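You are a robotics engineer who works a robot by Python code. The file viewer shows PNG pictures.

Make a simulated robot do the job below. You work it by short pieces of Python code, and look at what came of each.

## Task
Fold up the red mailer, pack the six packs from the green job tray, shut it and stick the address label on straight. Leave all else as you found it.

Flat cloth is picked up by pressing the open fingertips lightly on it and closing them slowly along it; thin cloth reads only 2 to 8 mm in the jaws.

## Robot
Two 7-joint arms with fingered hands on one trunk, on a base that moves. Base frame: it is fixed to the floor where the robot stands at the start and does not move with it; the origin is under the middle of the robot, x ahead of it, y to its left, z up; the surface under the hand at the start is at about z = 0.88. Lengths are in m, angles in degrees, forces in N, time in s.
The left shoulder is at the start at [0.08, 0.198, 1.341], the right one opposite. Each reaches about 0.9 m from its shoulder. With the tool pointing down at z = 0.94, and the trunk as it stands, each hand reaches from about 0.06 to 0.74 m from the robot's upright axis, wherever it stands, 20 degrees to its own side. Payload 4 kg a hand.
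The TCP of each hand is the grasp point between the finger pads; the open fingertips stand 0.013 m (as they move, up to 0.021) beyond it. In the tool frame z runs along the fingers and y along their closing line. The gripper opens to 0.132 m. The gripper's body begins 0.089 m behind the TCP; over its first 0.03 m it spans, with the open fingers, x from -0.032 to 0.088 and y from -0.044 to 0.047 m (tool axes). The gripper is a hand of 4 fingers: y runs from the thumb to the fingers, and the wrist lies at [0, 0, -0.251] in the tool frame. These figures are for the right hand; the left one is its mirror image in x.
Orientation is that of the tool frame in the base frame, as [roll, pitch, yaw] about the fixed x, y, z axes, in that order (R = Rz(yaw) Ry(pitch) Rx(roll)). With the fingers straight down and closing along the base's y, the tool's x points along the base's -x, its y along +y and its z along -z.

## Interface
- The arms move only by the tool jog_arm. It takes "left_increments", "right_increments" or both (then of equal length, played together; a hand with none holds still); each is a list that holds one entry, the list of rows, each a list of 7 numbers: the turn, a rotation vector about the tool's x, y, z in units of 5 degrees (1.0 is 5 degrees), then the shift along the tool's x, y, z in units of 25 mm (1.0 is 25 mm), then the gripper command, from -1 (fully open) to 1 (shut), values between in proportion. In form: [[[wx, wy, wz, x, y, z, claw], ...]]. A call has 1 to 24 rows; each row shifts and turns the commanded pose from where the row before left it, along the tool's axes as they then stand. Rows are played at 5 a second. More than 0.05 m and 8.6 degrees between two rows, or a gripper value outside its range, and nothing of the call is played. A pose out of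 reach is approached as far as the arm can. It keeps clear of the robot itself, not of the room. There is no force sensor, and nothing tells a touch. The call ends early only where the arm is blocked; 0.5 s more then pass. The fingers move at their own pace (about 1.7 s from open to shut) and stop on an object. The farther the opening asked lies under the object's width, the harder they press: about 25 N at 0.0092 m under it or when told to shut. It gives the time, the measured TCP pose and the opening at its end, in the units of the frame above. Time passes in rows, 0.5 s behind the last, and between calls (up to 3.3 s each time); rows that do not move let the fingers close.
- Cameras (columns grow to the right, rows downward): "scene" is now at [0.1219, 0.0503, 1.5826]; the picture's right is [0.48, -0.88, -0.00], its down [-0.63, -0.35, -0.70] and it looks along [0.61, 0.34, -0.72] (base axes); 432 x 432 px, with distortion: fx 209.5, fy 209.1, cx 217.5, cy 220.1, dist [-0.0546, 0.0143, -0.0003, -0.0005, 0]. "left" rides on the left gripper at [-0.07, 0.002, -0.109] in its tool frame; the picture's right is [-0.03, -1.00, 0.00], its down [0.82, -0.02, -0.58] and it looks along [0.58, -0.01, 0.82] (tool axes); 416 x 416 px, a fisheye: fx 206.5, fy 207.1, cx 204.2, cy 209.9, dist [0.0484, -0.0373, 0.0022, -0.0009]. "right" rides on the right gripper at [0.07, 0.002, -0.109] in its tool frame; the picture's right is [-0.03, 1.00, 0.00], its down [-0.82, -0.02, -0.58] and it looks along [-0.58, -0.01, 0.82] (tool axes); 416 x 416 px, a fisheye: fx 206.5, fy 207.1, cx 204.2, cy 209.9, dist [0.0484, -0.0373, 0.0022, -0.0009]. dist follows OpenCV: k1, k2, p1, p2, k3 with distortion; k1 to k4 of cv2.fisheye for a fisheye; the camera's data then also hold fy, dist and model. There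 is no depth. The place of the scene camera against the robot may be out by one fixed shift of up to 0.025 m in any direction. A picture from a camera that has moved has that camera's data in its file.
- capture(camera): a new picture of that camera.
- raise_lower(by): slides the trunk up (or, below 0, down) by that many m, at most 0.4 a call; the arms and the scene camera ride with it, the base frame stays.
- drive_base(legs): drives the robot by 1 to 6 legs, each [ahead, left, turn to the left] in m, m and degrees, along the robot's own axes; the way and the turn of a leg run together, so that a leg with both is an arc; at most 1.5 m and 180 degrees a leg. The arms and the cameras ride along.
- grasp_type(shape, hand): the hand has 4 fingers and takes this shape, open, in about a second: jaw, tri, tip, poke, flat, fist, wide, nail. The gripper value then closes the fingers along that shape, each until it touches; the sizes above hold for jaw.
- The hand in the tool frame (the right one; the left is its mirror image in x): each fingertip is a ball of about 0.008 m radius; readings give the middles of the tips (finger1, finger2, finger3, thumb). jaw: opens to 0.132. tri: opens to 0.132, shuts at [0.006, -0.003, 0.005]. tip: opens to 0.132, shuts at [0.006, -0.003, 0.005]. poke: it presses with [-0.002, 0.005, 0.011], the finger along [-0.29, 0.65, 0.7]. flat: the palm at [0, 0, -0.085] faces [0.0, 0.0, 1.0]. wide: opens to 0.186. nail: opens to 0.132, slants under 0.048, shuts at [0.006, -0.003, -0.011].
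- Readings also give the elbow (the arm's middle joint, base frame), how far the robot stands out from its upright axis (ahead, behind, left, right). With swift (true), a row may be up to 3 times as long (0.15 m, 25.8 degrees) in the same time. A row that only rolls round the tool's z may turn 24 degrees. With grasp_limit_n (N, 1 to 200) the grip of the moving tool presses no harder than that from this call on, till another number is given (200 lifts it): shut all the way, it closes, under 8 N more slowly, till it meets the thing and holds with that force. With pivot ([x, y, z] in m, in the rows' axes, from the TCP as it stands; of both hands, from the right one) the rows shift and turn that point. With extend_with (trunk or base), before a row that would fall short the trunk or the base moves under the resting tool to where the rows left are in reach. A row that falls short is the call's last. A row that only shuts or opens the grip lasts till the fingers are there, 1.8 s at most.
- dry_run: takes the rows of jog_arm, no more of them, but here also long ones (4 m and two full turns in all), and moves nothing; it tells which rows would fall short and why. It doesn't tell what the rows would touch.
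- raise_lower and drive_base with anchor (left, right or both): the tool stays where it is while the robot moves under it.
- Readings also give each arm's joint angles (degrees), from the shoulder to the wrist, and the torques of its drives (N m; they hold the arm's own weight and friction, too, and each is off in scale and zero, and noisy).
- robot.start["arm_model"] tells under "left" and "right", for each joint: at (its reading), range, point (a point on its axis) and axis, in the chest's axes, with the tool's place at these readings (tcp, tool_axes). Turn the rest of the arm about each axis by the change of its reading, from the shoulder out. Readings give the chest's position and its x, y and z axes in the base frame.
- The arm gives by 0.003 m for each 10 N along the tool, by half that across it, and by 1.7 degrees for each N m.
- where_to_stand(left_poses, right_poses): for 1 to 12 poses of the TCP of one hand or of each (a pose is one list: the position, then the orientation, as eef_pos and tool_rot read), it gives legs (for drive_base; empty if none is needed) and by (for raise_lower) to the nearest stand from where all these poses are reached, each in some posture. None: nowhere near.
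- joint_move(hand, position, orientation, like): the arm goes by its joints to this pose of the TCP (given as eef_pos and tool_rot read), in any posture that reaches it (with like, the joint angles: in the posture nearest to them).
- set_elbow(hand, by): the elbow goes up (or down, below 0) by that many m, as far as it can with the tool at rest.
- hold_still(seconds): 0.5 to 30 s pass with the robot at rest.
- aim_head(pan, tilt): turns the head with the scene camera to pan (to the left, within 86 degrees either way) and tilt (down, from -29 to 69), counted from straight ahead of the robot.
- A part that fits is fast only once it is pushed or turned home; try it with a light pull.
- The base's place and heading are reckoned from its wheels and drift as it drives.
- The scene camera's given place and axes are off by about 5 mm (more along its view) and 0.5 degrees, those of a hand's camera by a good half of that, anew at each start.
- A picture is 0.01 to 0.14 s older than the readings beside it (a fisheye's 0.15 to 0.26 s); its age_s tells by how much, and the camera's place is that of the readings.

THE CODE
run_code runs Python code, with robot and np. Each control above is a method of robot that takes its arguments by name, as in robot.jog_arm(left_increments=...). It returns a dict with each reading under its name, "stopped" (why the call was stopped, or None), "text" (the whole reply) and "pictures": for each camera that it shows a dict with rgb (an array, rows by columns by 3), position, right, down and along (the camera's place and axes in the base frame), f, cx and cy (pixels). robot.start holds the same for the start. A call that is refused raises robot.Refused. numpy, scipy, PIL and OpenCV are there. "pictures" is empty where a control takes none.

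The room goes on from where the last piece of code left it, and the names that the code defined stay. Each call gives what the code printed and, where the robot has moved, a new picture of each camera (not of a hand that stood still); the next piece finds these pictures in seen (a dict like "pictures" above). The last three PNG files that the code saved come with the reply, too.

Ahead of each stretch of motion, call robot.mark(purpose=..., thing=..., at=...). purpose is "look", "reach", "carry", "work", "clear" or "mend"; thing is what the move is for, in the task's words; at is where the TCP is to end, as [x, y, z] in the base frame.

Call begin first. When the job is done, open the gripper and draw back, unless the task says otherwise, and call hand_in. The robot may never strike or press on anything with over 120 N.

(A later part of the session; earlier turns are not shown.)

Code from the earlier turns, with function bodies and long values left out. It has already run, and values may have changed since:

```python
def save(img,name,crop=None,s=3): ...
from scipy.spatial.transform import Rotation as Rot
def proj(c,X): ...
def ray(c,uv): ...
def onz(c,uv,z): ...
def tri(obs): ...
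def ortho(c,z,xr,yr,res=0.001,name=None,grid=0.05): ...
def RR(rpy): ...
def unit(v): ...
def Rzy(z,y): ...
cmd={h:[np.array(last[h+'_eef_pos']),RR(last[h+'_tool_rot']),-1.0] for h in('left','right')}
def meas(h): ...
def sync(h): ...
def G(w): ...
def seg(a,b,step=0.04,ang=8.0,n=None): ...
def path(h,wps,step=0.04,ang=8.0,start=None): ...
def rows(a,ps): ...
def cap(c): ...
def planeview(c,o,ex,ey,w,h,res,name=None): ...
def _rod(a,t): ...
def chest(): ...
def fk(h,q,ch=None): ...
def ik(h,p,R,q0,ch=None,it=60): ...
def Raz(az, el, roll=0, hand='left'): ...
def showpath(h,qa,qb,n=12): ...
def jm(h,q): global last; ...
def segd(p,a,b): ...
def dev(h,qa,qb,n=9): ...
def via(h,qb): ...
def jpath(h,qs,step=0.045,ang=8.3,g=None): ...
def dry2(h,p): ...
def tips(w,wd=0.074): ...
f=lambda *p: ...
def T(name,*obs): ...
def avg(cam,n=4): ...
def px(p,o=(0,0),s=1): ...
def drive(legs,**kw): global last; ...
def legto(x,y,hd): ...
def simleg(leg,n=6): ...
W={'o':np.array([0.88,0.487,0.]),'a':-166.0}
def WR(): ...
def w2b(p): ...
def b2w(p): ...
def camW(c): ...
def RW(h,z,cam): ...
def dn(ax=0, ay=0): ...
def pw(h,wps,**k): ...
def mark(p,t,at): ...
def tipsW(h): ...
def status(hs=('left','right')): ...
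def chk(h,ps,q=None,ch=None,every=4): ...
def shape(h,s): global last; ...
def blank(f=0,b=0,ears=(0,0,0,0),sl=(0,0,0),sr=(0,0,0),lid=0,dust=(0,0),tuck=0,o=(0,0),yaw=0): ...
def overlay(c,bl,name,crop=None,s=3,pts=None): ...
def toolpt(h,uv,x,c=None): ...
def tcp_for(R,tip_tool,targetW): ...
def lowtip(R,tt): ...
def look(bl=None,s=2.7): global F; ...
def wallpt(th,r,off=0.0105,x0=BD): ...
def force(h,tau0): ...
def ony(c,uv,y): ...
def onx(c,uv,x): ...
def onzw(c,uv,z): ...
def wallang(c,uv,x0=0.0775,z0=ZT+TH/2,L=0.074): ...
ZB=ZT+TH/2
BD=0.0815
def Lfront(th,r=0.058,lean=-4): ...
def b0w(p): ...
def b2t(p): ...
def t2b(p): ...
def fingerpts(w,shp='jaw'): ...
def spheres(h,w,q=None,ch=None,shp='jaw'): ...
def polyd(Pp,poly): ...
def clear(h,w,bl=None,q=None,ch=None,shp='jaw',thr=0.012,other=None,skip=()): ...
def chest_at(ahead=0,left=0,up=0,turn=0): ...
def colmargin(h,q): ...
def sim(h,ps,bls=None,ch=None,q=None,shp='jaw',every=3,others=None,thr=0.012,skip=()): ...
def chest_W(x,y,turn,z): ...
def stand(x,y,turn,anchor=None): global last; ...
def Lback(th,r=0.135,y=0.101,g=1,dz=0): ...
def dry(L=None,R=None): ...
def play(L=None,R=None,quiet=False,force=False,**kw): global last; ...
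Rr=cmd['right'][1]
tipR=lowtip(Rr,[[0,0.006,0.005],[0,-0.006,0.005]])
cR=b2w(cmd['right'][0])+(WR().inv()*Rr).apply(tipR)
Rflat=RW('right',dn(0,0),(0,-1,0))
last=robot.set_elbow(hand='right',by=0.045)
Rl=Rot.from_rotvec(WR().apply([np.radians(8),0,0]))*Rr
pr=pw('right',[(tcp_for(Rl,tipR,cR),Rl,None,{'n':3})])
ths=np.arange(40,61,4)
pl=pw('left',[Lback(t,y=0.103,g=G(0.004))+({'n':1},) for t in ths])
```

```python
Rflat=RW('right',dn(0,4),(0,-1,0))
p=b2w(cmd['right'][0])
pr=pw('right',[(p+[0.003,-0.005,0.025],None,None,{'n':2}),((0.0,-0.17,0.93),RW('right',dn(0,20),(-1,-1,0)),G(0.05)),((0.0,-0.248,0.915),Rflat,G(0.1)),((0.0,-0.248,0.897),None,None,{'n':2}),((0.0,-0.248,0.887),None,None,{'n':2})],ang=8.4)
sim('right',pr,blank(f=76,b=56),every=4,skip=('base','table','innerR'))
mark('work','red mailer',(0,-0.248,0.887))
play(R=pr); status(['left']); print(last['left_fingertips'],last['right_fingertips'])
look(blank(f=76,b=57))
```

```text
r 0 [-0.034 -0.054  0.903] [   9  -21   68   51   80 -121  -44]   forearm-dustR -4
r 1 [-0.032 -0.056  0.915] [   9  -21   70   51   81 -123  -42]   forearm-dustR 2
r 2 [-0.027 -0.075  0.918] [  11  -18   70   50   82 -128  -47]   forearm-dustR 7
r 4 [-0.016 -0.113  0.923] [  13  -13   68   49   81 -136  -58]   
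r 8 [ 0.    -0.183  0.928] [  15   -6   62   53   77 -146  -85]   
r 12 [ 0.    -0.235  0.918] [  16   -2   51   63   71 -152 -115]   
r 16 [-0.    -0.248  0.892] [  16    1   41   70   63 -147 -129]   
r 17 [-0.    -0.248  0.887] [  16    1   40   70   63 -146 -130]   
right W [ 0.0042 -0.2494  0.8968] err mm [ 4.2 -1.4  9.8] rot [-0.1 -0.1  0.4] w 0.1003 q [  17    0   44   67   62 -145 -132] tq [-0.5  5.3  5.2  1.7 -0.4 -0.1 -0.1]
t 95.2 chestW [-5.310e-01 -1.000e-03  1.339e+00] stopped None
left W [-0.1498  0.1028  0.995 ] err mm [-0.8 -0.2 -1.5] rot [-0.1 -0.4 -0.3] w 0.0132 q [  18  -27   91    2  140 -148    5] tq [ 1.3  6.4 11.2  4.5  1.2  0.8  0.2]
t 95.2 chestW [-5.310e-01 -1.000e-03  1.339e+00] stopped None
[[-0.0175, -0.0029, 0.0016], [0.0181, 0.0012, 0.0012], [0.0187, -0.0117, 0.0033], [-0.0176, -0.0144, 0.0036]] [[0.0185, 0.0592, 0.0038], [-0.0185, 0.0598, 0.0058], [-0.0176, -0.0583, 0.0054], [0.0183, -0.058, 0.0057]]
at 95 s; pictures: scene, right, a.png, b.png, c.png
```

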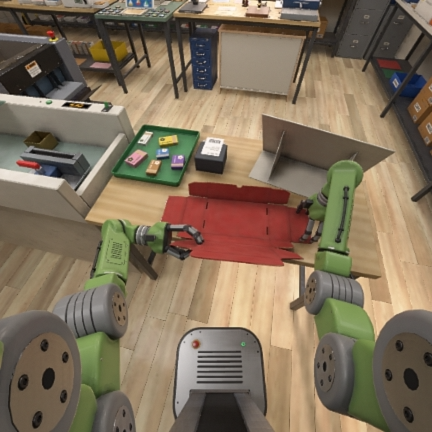

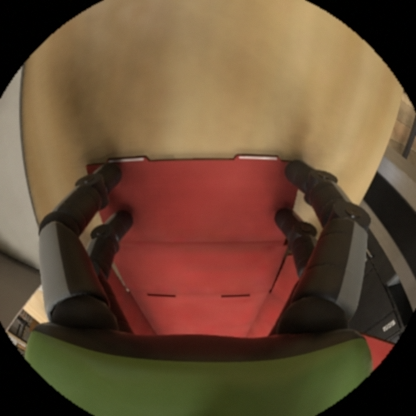

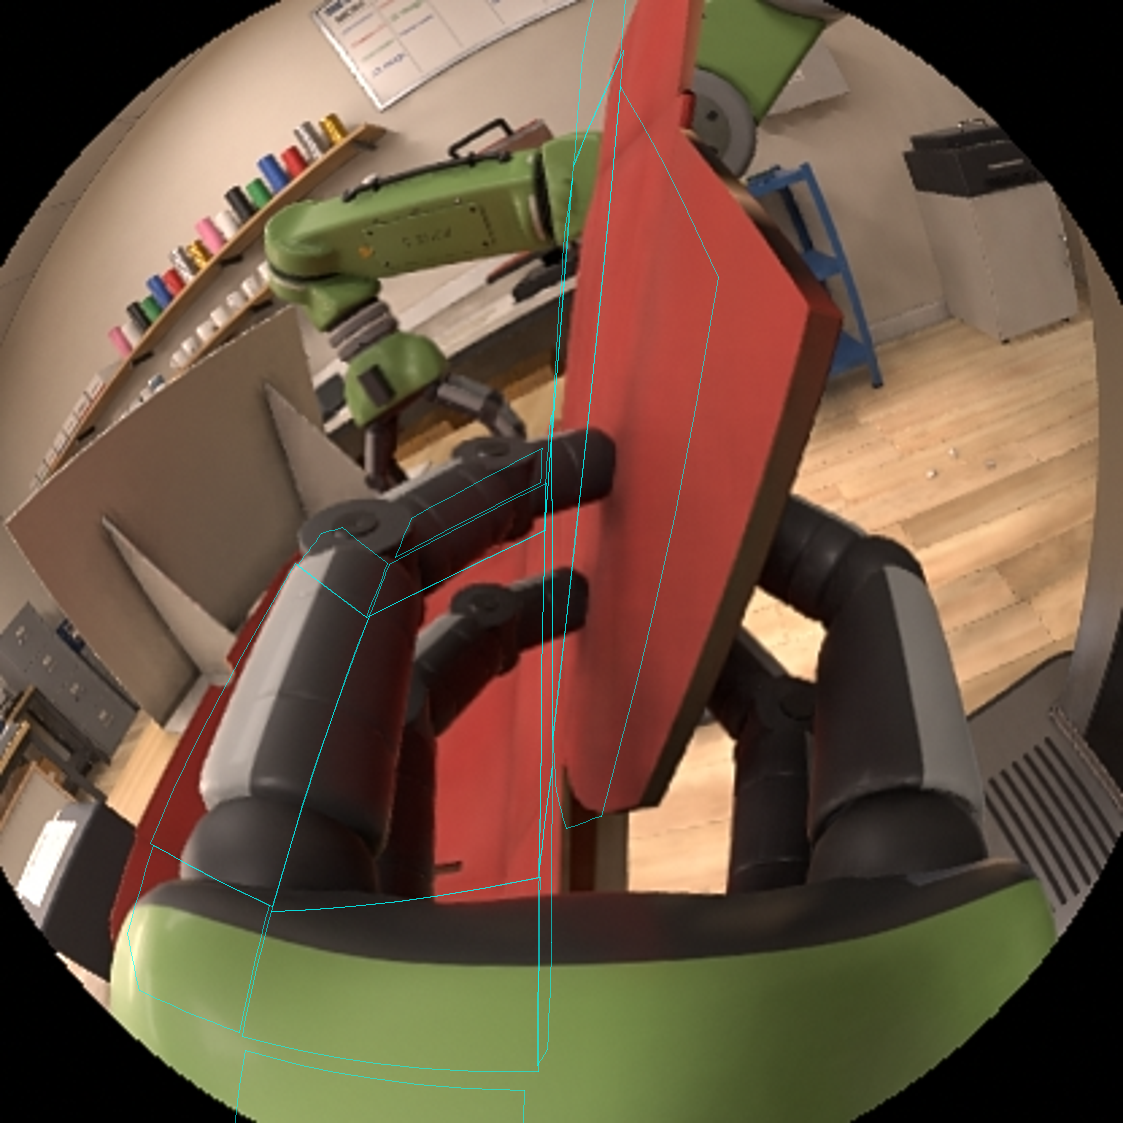

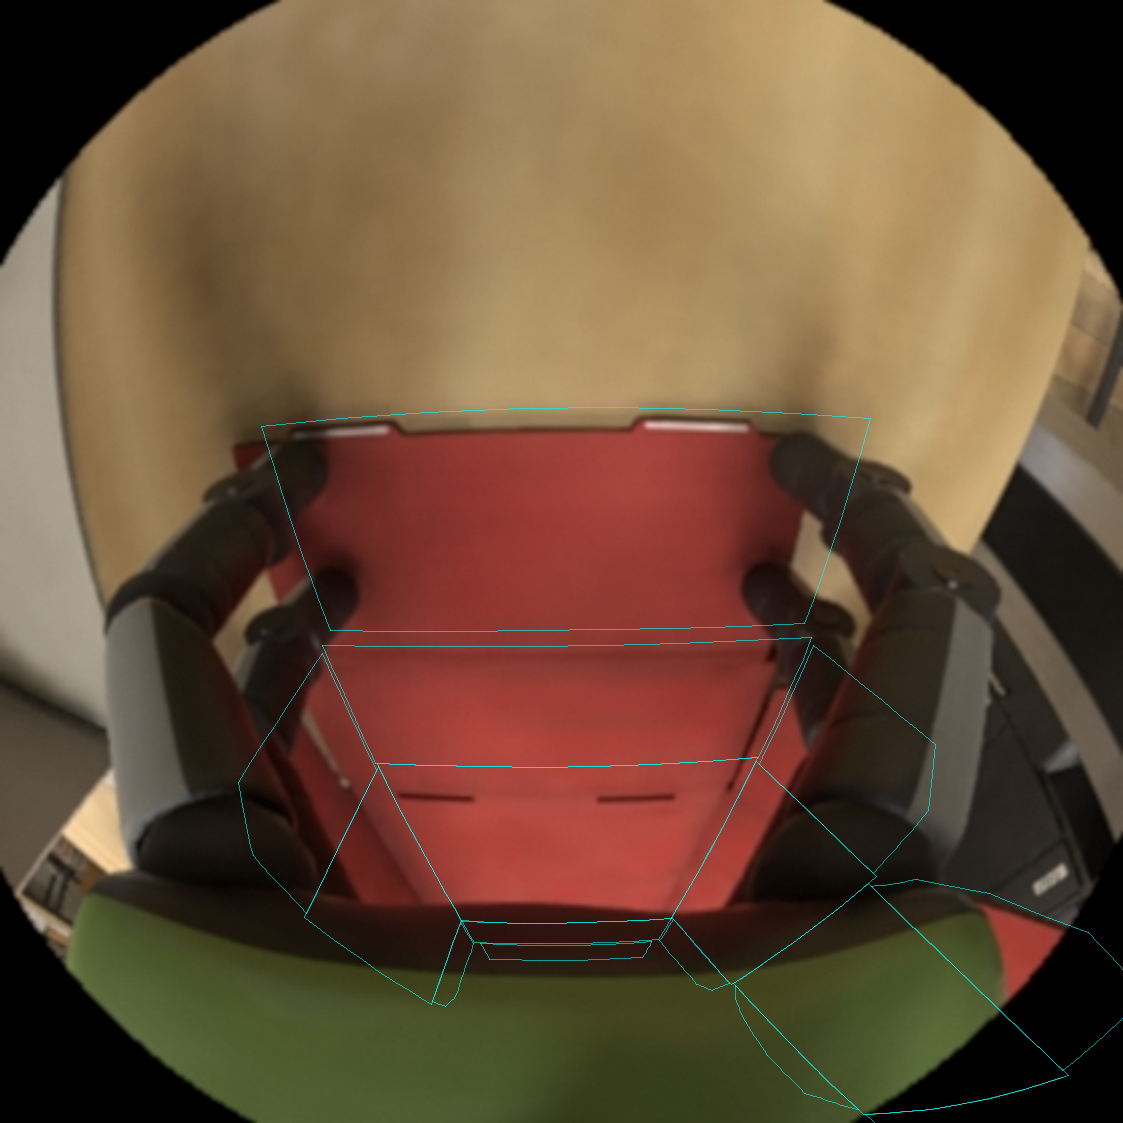

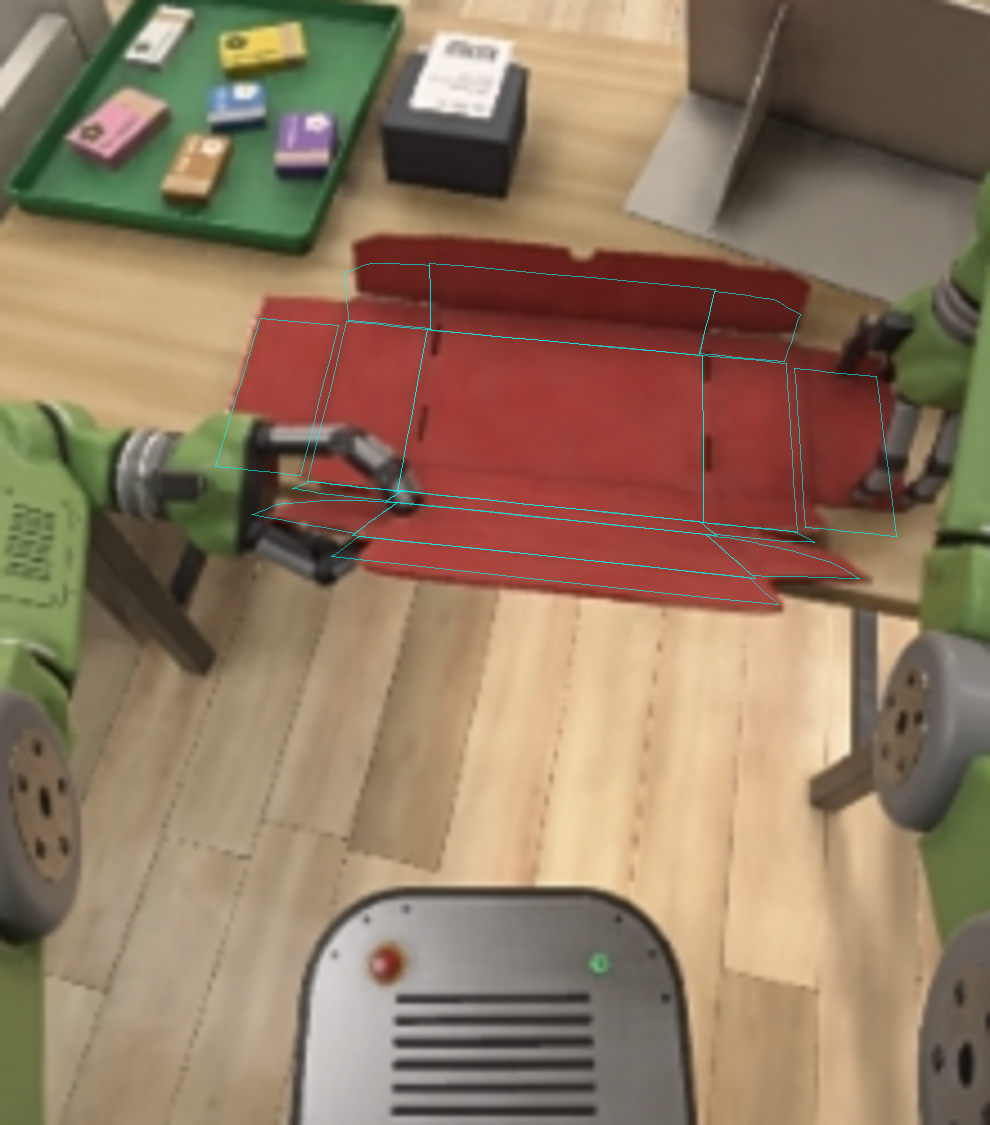

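```python
W['o']=w2b([0.011,0.004,0])
def Lback(th,r=0.134,y=0.099,g=G(0.004),dz=0,lead=5):
    t=np.radians(th); d=np.array([-np.cos(t),0,np.sin(t)]); t=np.radians(th+lead); d2=np.array([-np.cos(t),0,np.sin(t)]); return (np.array([-BD,y,ZB+dz])+r*d,RW('left',(0,-1,0),d2),g)
print(b2w(cmd['left'][0]),Lback(55,dz=0.007)[0])
ths=np.arange(61,111,7)
pl=pw('left',[Lback(t,dz=max(0,0.007*(1-(t-55)/25)))+({'n':1},) for t in ths])
pr=pw('right',[(b2w(cmd['right'][0])+[0.001,0,0.003],None,None,{'n':2})])
sim('left',pl,None,every=3)
mark('work','back wall of the red mailer',Lback(143)[0])
if play(L=pl,R=pr):
    last=robot.raise_lower(by=-0.045,anchor='both'); status(); print(last['left_fingertips'])
look(blank(f=76,b=110))
```

```text
[-0.16        0.099       0.99651343] [-0.15835924  0.099       0.99636637]
l 0 [-0.146  0.099  1.002] [  18  -23   89    2  140 -147   12]   
l 3 [-0.1    0.099  1.012] [  15  -10   79    2  138 -142   32]   
l 6 [-0.051  0.099  1.01 ] [  13    5   63    2  136 -138   50]   
l 7 [-0.036  0.099  1.006] [  12   11   56    2  135 -137   56]   
left W [-0.0341  0.0994  1.0082] err mm [1.6 0.4 2.7] rot [-0.3  0.5 -0.2] w 0.0126 q [  12   11   58    1  136 -138   56] tq [ 0.6  9.3  8.7  3.6 -0.7 -0.5 -0.1]
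right W [-0.0062 -0.2527  0.8976] err mm [ 3.8 -0.7  7.6] rot [-0.1  0.1  0.4] w 0.1009 q [  17    0   45   66   62 -145 -131] tq [ 0.3  6.9  8.4  3.3 -0.   0.1 -0.1]
t 97.3 chestW [-0.542 -0.005  1.337] stopped None
left W [-0.0346  0.0995  1.0084] err mm [1.1 0.5 2.9] rot [-0.3  0.1 -0.1] w 0.0127 q [  12    7   61    6  138 -138   62] tq [ 0.6  9.7  9.3  3.4 -0.5 -0.4 -0. ]
right W [-0.006  -0.252   0.8981] err mm [4.  0.  8.1] rot [-0.2  0.1  0.4] w 0.1009 q [  17    0   47   67   68 -152 -125] tq [-0.3  8.4  9.2  3.5  0.   0.1 -0.1]
t 99.5 chestW [-0.541 -0.003  1.316] stopped None
[[-0.0175, -0.0029, 0.0016], [0.0186, -0.0003, 0.0018], [0.0178, -0.0115, 0.004], [-0.0189, -0.0146, 0.0042]]
at 100 s; pictures: scene, left, a.png, b.png, c.png
```

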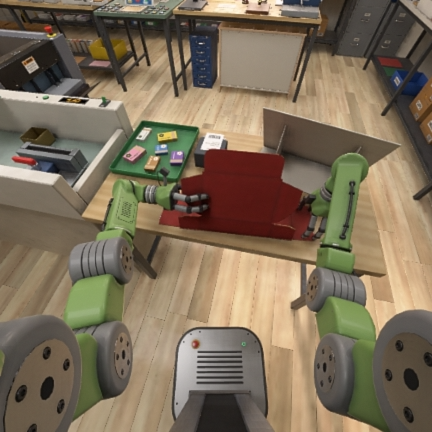

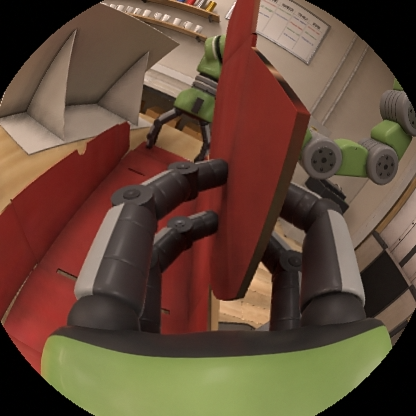

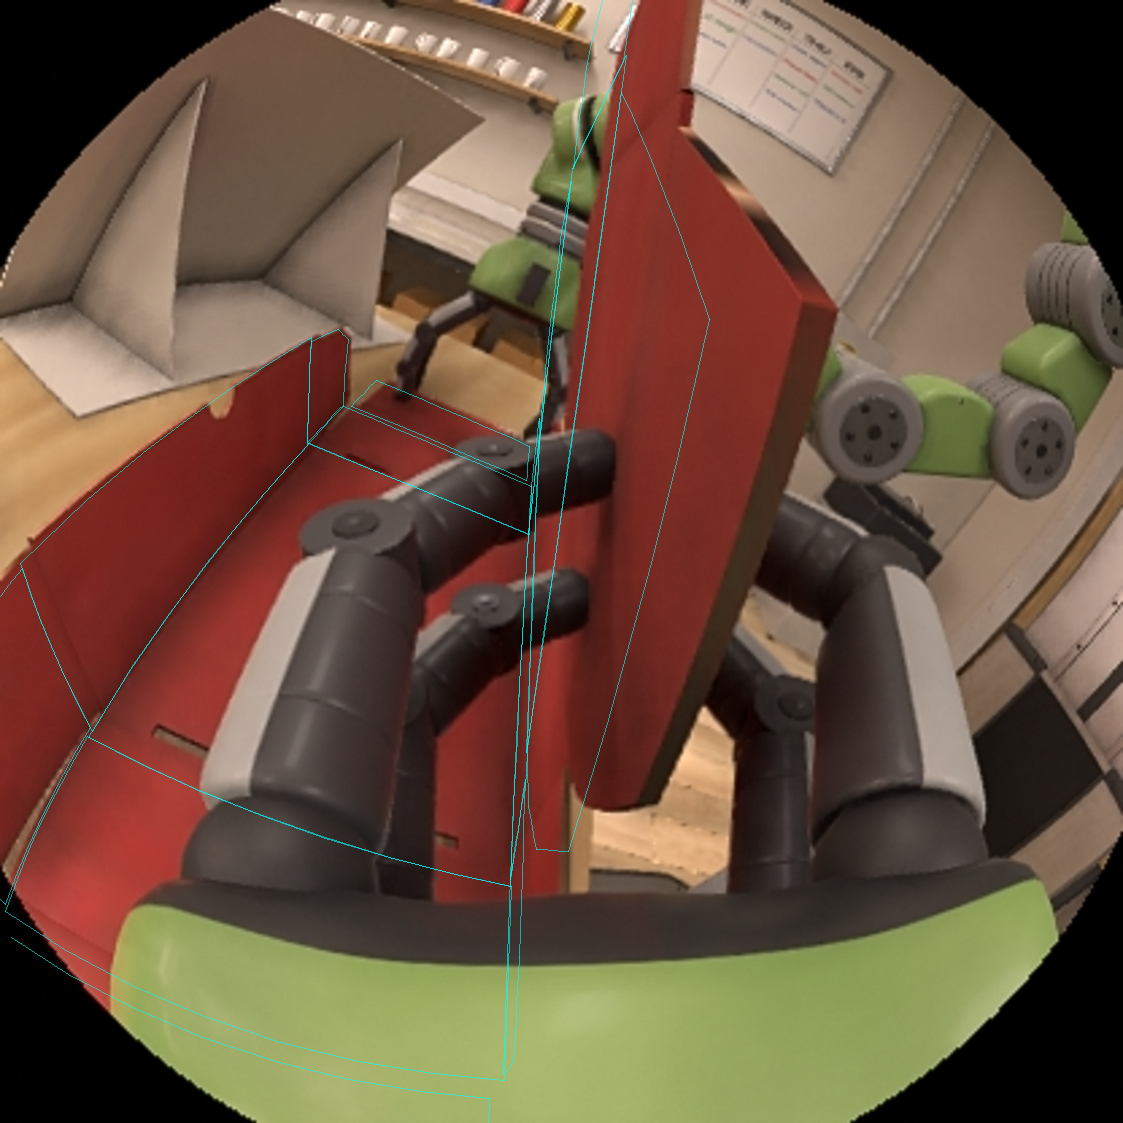

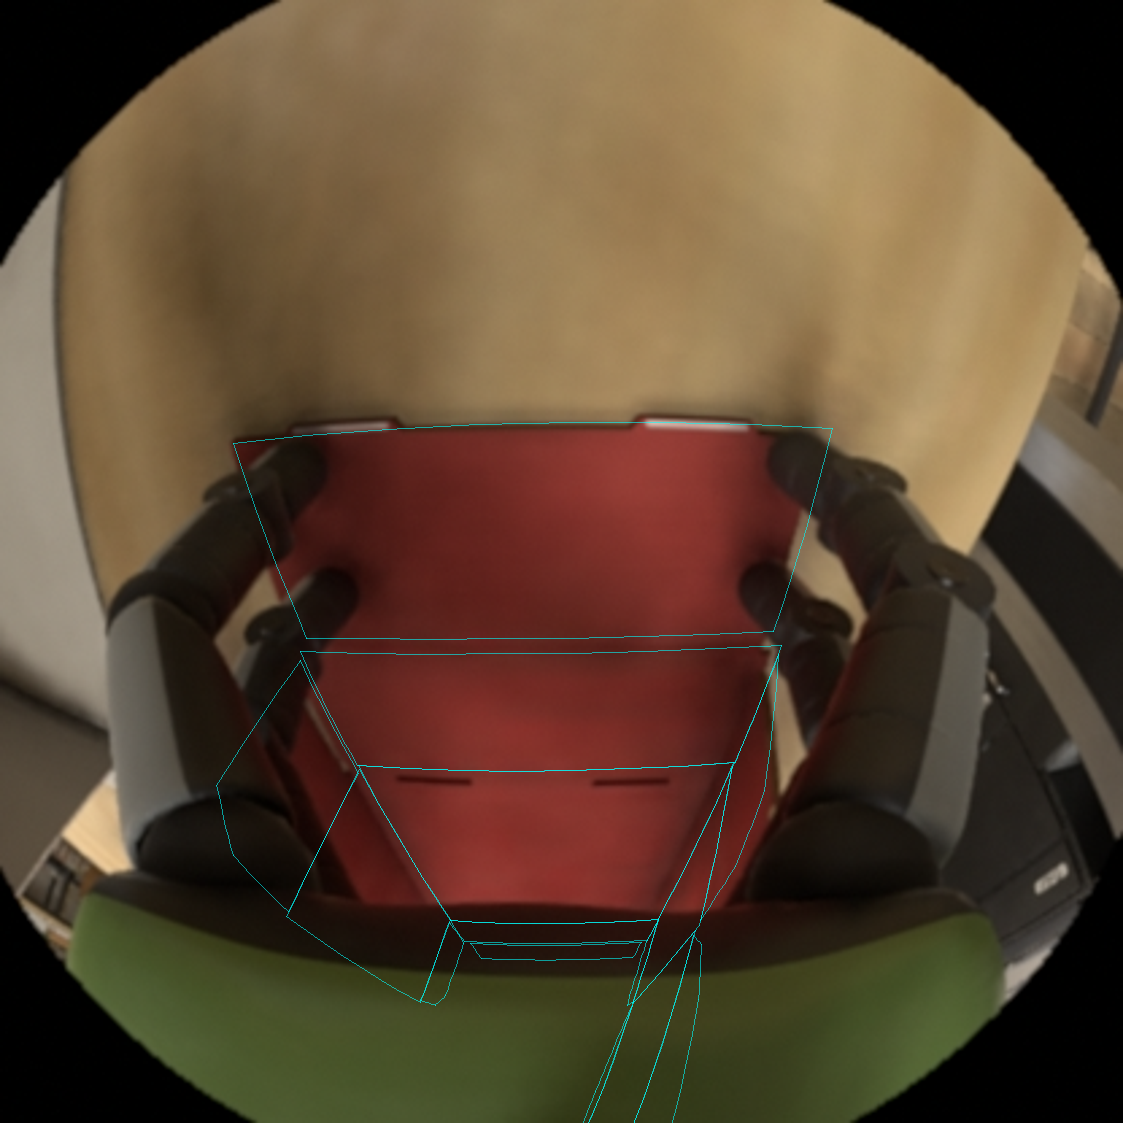

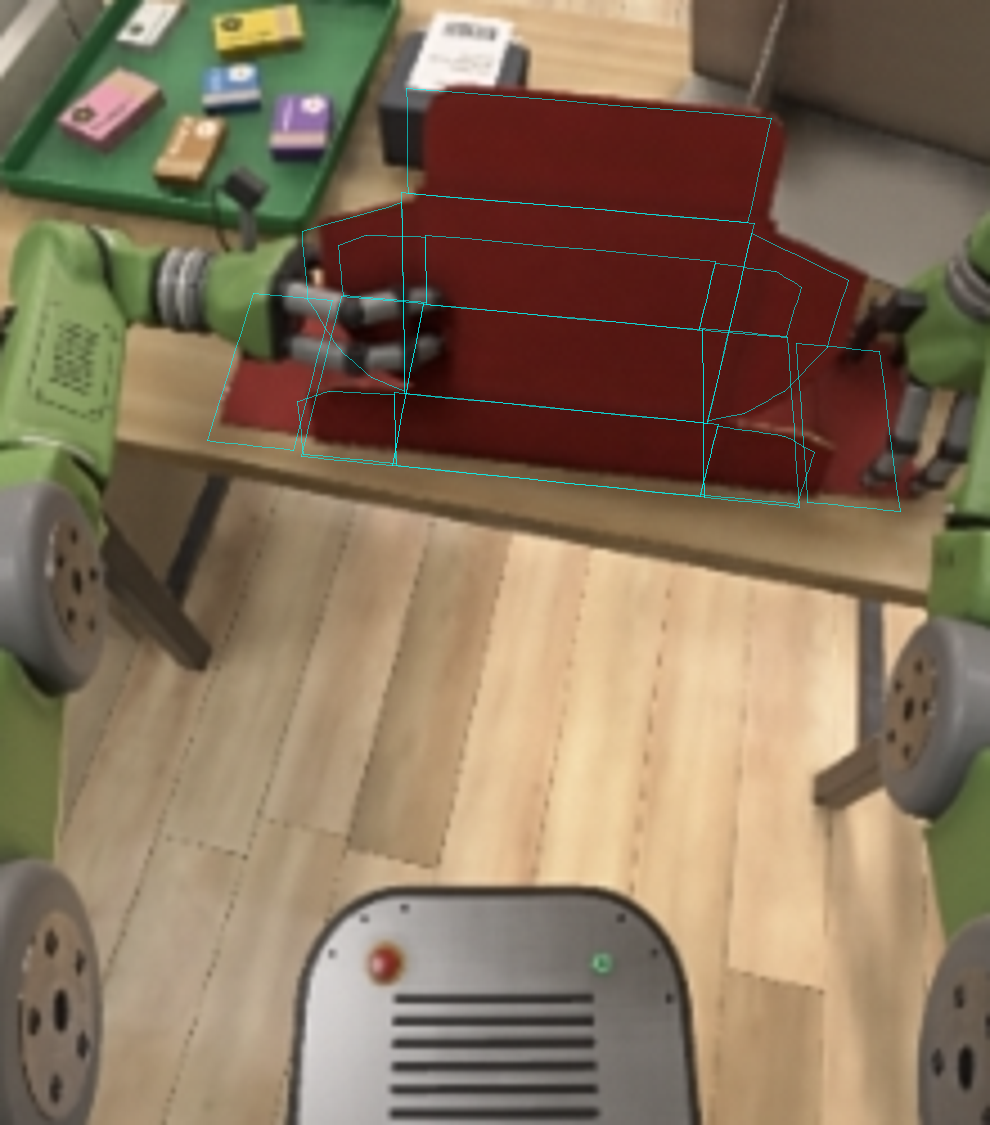

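```python
ths=[117,124,131,137,142,146,149]
pl=pw('left',[Lback(t,r=0.135)+({'n':1},) for t in ths])
sim('left',pl,[blank(f=76,b=t-3) for t in ths],every=2,skip=('lid','dustL'))
print(dry(L=pl))
play(L=pl,force=True,extend_with='trunk'); status(['right']); print(last['left_fingertips'])
look(blank(f=76,b=145))
```

```text
l 0 [-0.02   0.099  1.   ] [  11   14   55    4  136 -136   65]   
l 2 [0.007 0.099 0.981] [  10   28   37    2  133 -134   72]   
l 4 [0.025 0.099 0.963] [  10   45   12    5  130 -132   76]   
l 6 [0.034 0.099 0.949] [  10   52  -10   23  131 -131   86] SHORT 0.006 0.6  
DRY left left hand would fall short: row 7 (row 7: the arm is stretched; short by 0.009 m and 3.0 degrees; the last pose is in reach with the trunk moved by -0.15 m; with extend_with the robot looks for a place from which the rows are in reach)
False
STOPPED at chunk 0 None ['left hand out of reach, approached as far as the arm can: row 7 (row 7: the arm is stretched; short by 0.009 m and 3.0 degrees)']
left W [0.034  0.0989 0.9594] err mm [-0.2 -0.1 10.3] rot [-0.4 -2.5 -0.1] w 0.0127 q [  10   51   -2   14  131 -132   82] tq [ 0.5 14.7  9.7  4.2  0.2  0.  -0. ]
t 101.6 chestW [-0.54  -0.004  1.314] stopped None
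right W [-0.0062 -0.2532  0.8972] err mm [ 3.8 -1.2  7.2] rot [-0.2  0.2  0.3] w 0.1003 q [  17   -1   48   66   68 -152 -125] tq [-0.1 10.  11.4  4.6 -0.2 -0.  -0.2]
t 101.6 chestW [-0.54  -0.004  1.314] stopped None
[[-0.0175, -0.0029, 0.0016], [0.0186, -0.0003, 0.0018], [0.0182, -0.013, 0.0036], [-0.0181, -0.0159, 0.0043]]
at 102 s; pictures: scene, left, a.png, b.png, c.png
```

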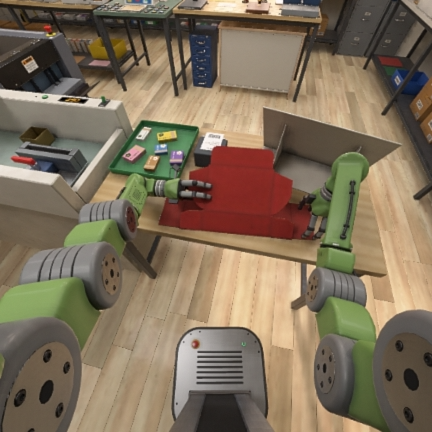

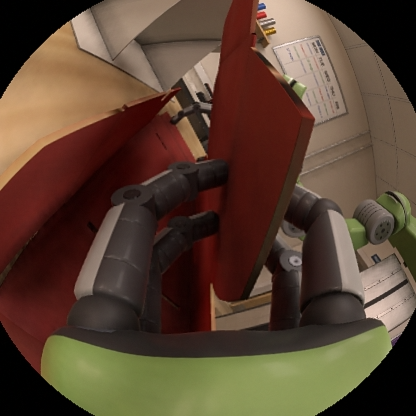

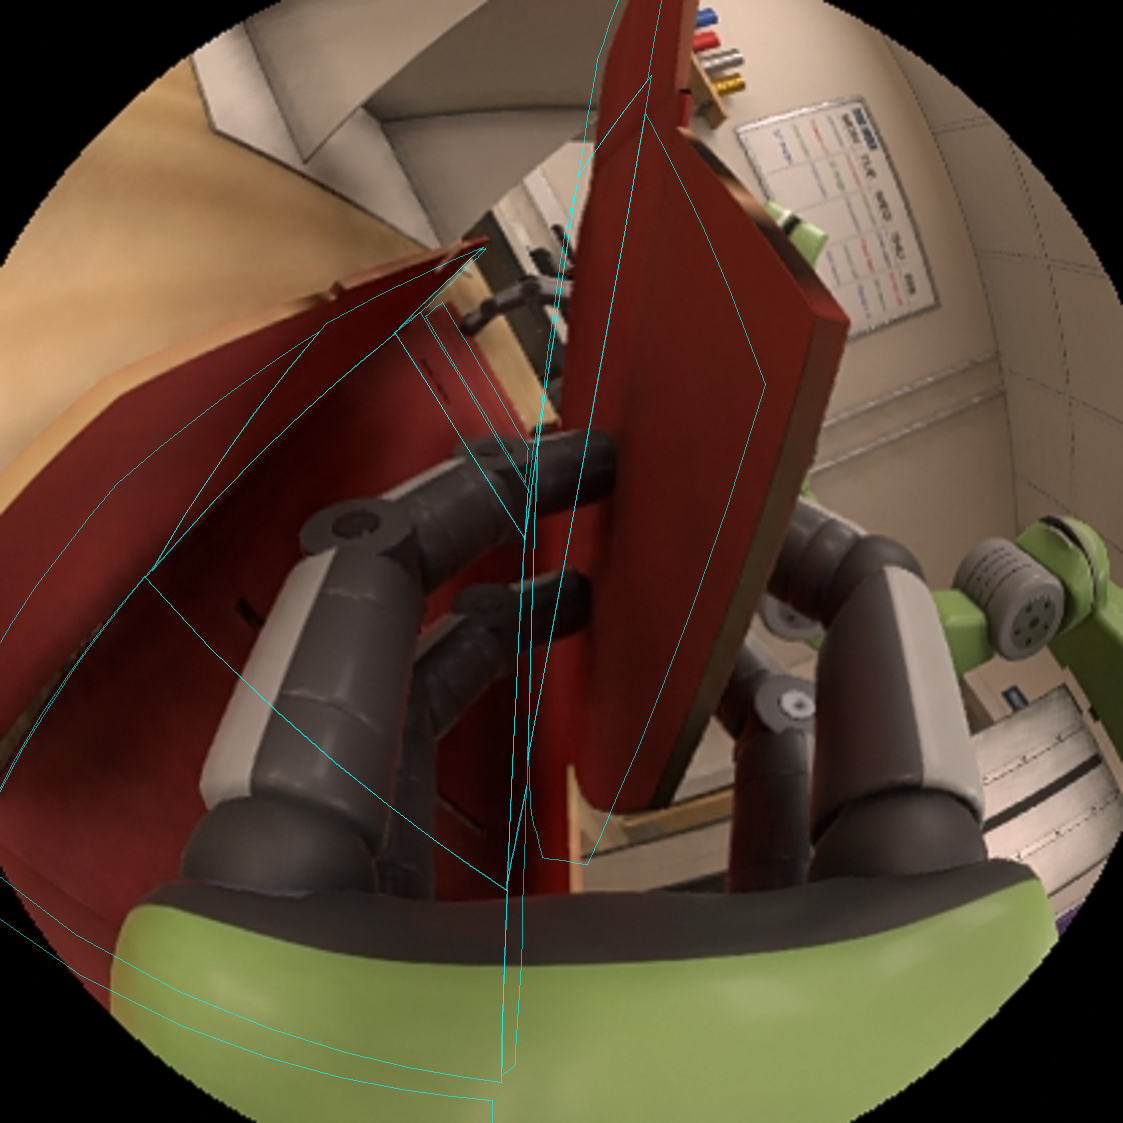

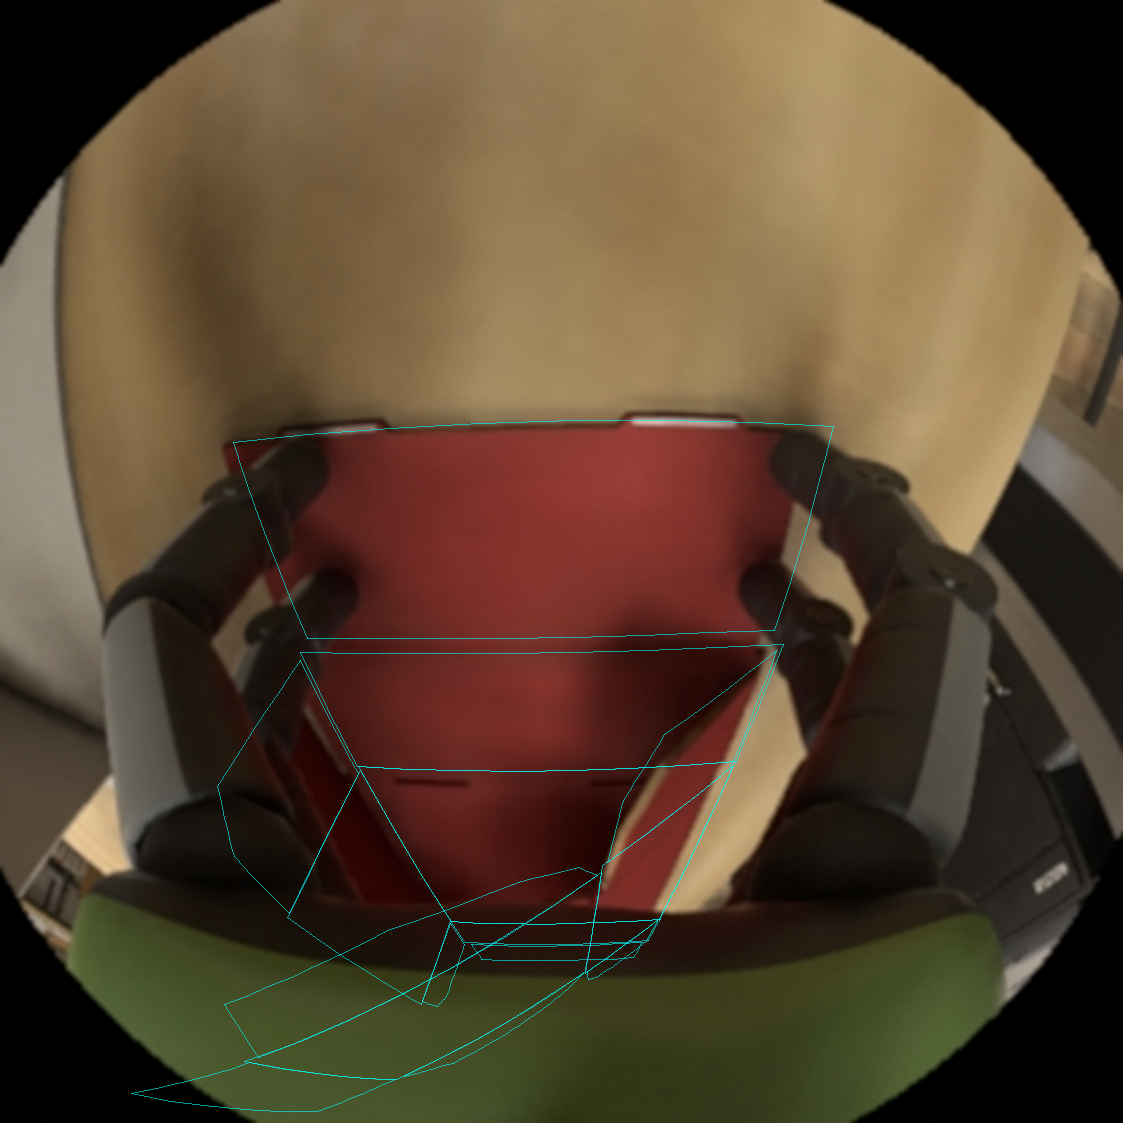

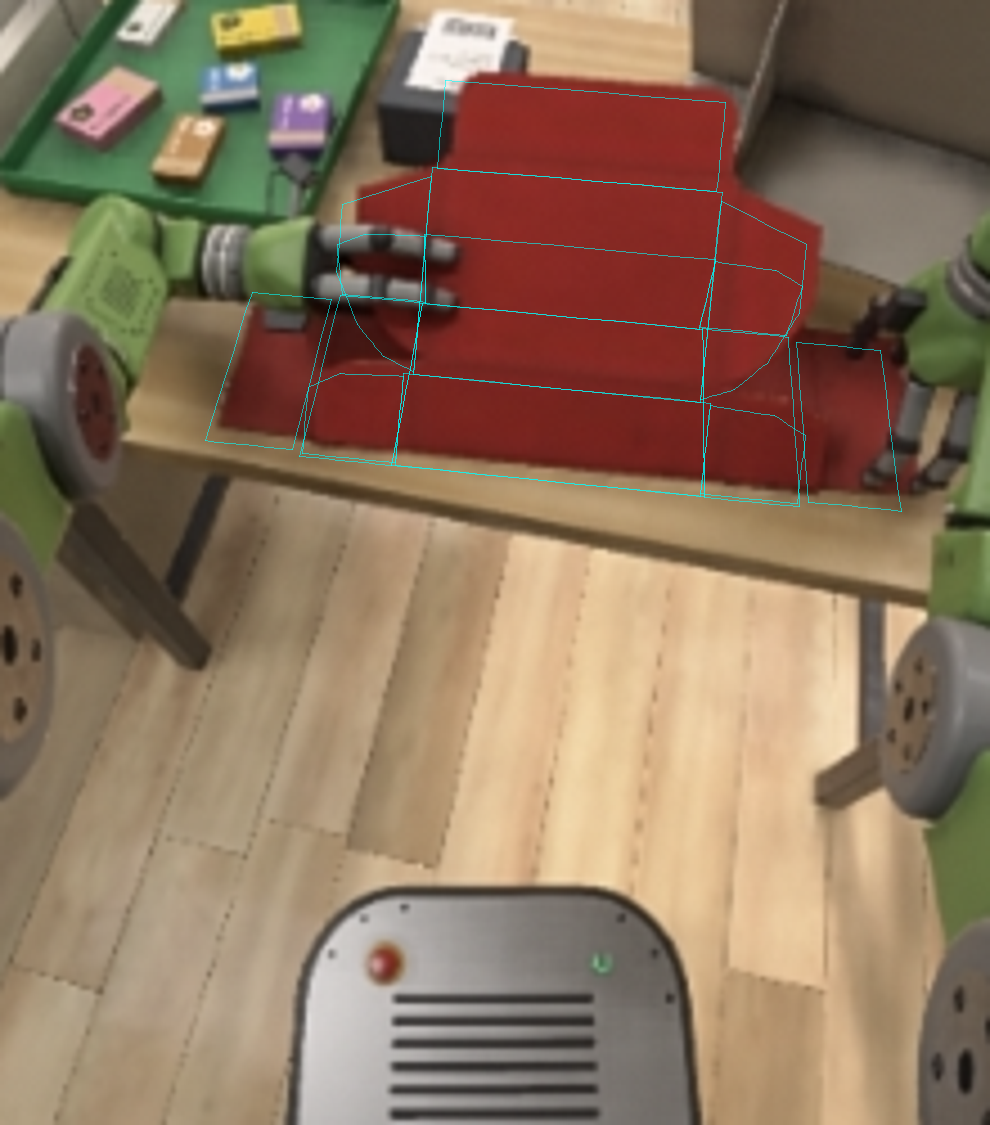

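```python
cmd['left'][2]=G(0.004)
last=robot.drive_base(legs=[[0.035,0,0]],anchor='both'); sync('left'); status()
pl=pw('left',[Lback(t,r=0.137)+({'n':1},) for t in (148,151,153)])
sim('left',pl,[blank(f=76,b=149)],every=1,skip=('lid','dustL'))
if play(L=pl):
    status(['right']); look(blank(f=76,b=148))
```

```text
left W [0.034  0.099  0.9589] err mm [0. 0. 0.] rot [0. 0. 0.] w 0.0126 q [  10   25   32   12  134 -134   89] tq [ 0.6 13.8 10.4  4.6  0.5  0.2 -0.1]
right W [-0.0053 -0.253   0.8978] err mm [ 4.7 -1.   7.8] rot [-0.2  0.2  0.3] w 0.1006 q [  18  -10   54   71   71 -156 -123] tq [-1.2  8.2 11.   5.8  0.2  0.1 -0.1]
t 103.0 chestW [-0.506 -0.002  1.315] stopped None
l 0 [0.035 0.099 0.952] [  10   30   27   10  133 -134   88]   
l 1 [0.038 0.099 0.946] [  10   34   21    9  132 -133   88]   mid-frontearL 9
l 2 [0.041 0.099 0.942] [  10   37   17    9  131 -133   89]   mid-frontearL 6 | mid-outerL 8 | mid-table 10
left W [0.0404 0.0985 0.943 ] err mm [-0.2 -0.5  1.2] rot [-0.6  0.5  0.2] w 0.0126 q [  10   32   23   10  133 -133   92] tq [-0.2 11.3  8.5  2.8 -0.8 -0.4 -0.3]
t 104.0 chestW [-5.060e-01 -1.000e-03  1.311e+00] stopped None
right W [-0.0057 -0.2531  0.8987] err mm [ 4.3 -1.1  8.7] rot [-0.2  0.3  0.3] w 0.1002 q [  18  -10   55   70   72 -157 -123] tq [ 0.3 10.4 11.4  5.6 -0.1  0.  -0.1]
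t 104.0 chestW [-5.060e-01 -1.000e-03  1.311e+00] stopped None
at 104 s; pictures: scene, left, a.png, b.png, c.png
```

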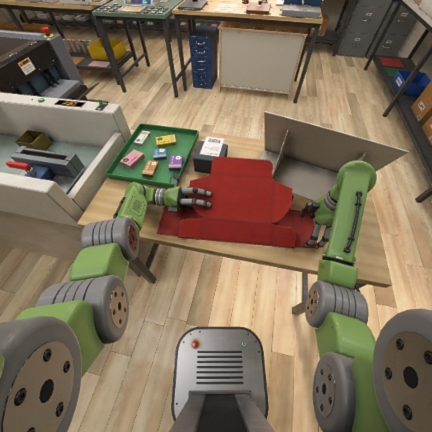

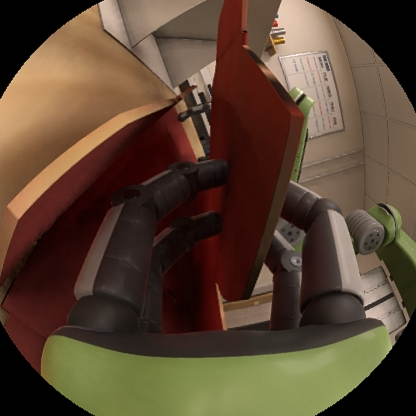

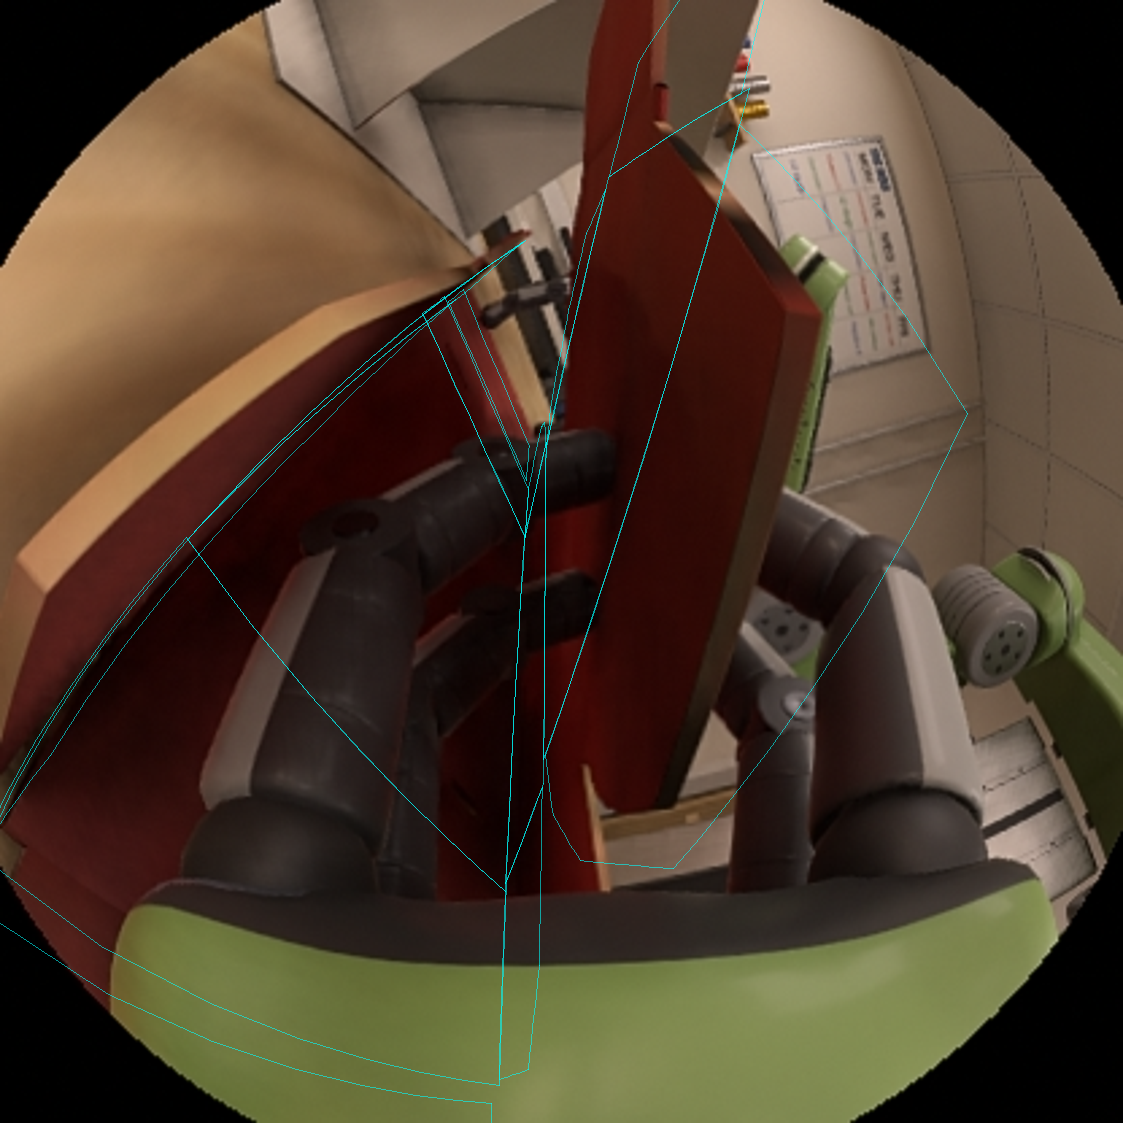

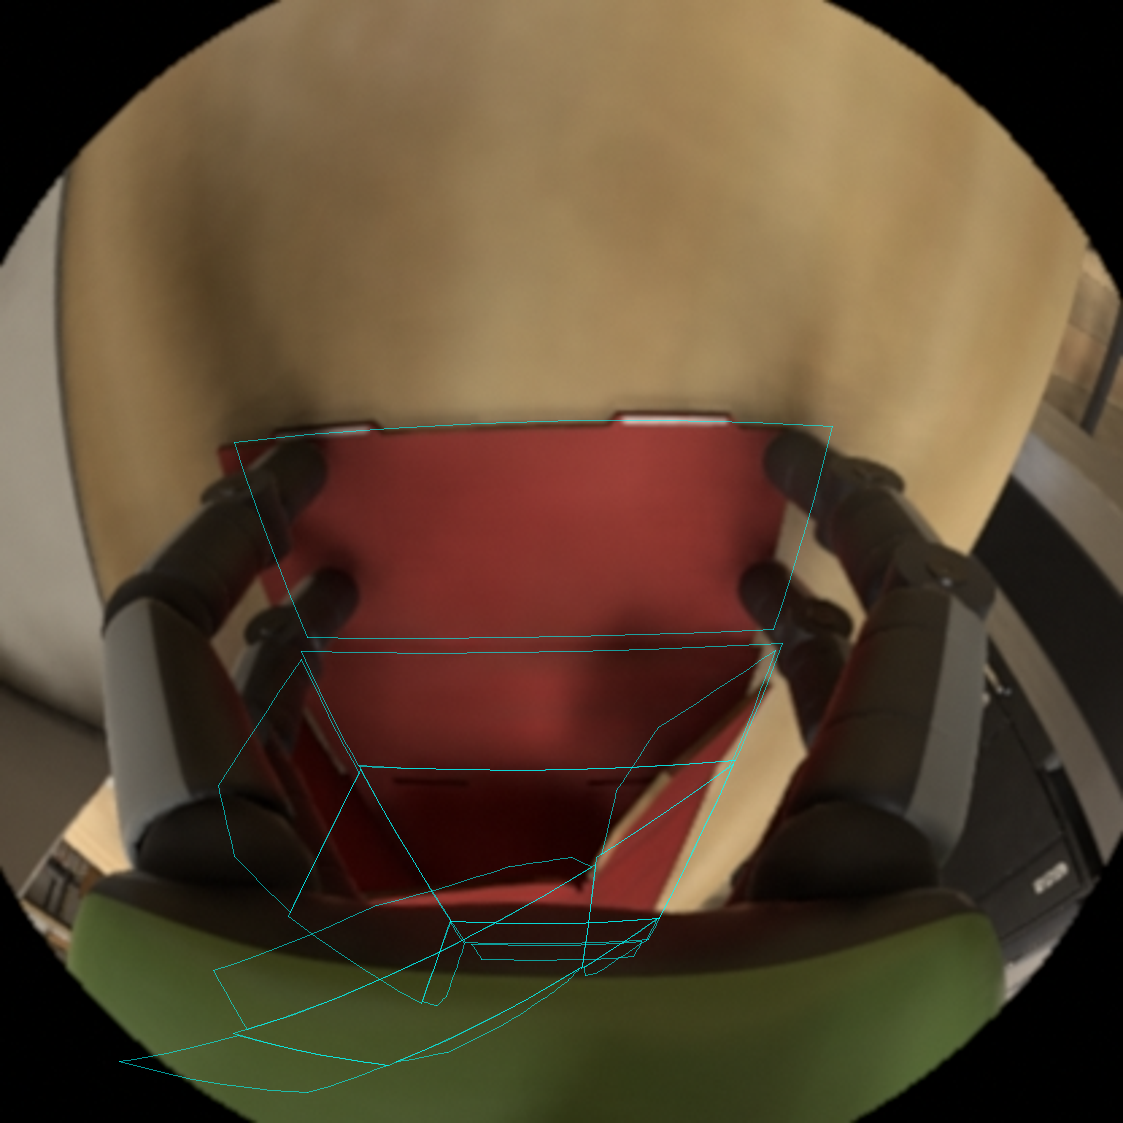

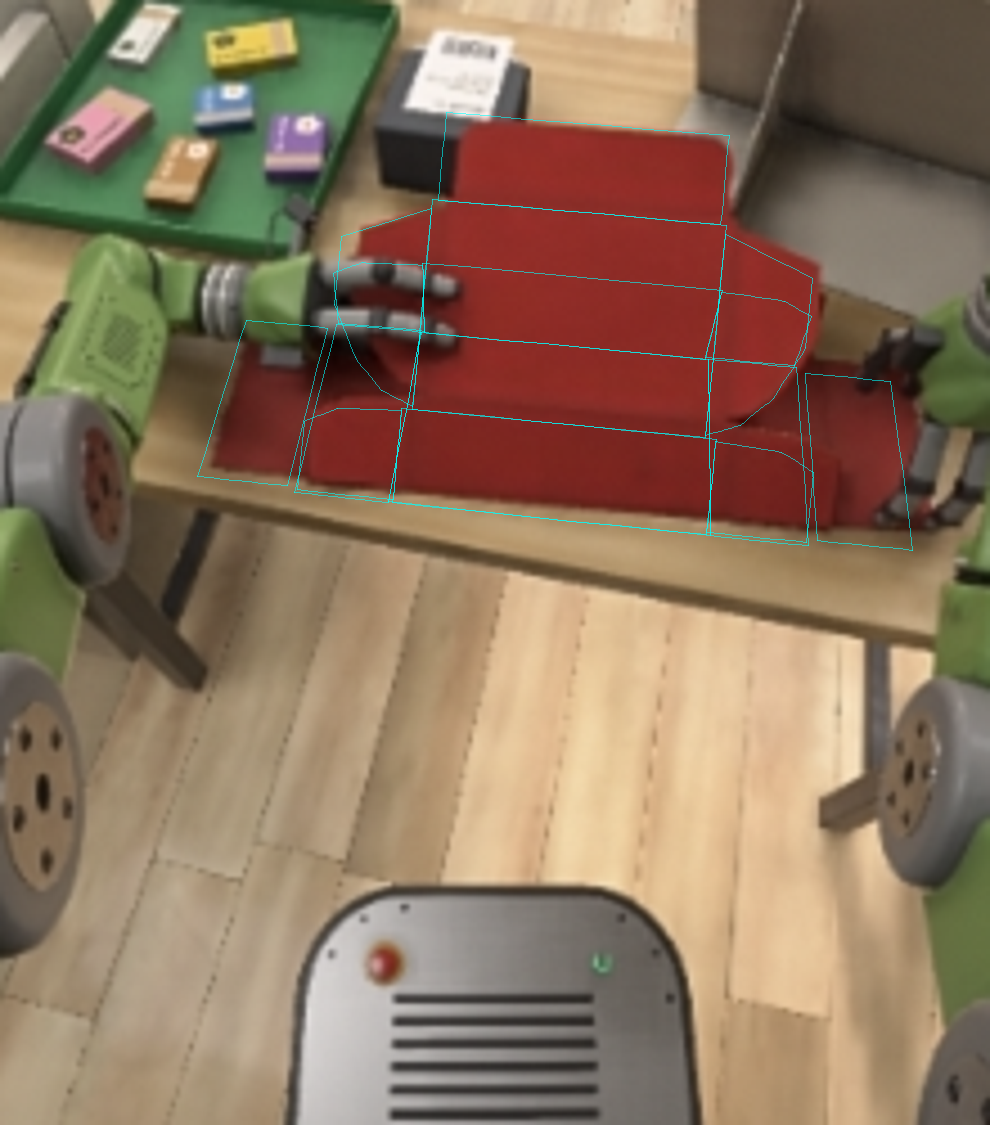

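```python
W['o']=w2b([0.003,0,0])
ths=[147,140,132,124,116,108,100,92,85,79]
pl=pw('left',[Lback(t,r=0.134)+({'n':1},) for t in ths])
pe,Re,_=Lback(79,r=0.134)
pl+=pw('left',[(None,None,G(0.05),{'n':1}),(pe+[0,0.105,0.0],None,None,{'step':0.035})],start=pl[-1])
sim('left',pl,[blank(f=76,b=t-3) for t in ths],every=3,skip=('lid','dustL'))
sim('right',[cmd['right']]*len(ths),[blank(f=76,b=t-3) for t in ths],every=20,skip=('innerR','table'))
print(dry(L=pl))
```

```text
l 0 [0.031 0.099 0.953] [  10   28   28   13  133 -134   89]   
l 3 [-0.007  0.099  0.991] [  12    6   49   25  140 -138   81]   
l 6 [-0.058  0.099  1.012] [  14  -10   59   39  145 -143   68]   
l 9 [-0.107  0.099  1.011] [  17  -22   62   50  151 -149   54]   
l 12 [-0.107  0.169  1.011] [  25  -17   59   47  164 -164   68] SHORT 0.010 3.8  
l 13 [-0.107  0.204  1.011] [  29  -15   58   47  164 -164   68] SHORT 0.019 7.8  
r 0 [-0.013 -0.252  0.89 ] [  18  -10   53   72   70 -155 -124]   
r 9 [-0.013 -0.252  0.89 ] [  18  -10   53   72   70 -155 -124]   
DRY left left hand would fall short: row 13, 14 (row 13: joint 5, 6 at its end (1 is at the shoulder); short by 0.032 m and 0.0 degrees; the last pose is in reach with the trunk moved by -0.2 m; with extend_with the robot looks for a place from which the rows are in reach)
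False
at 105 s; pictures: scene
```

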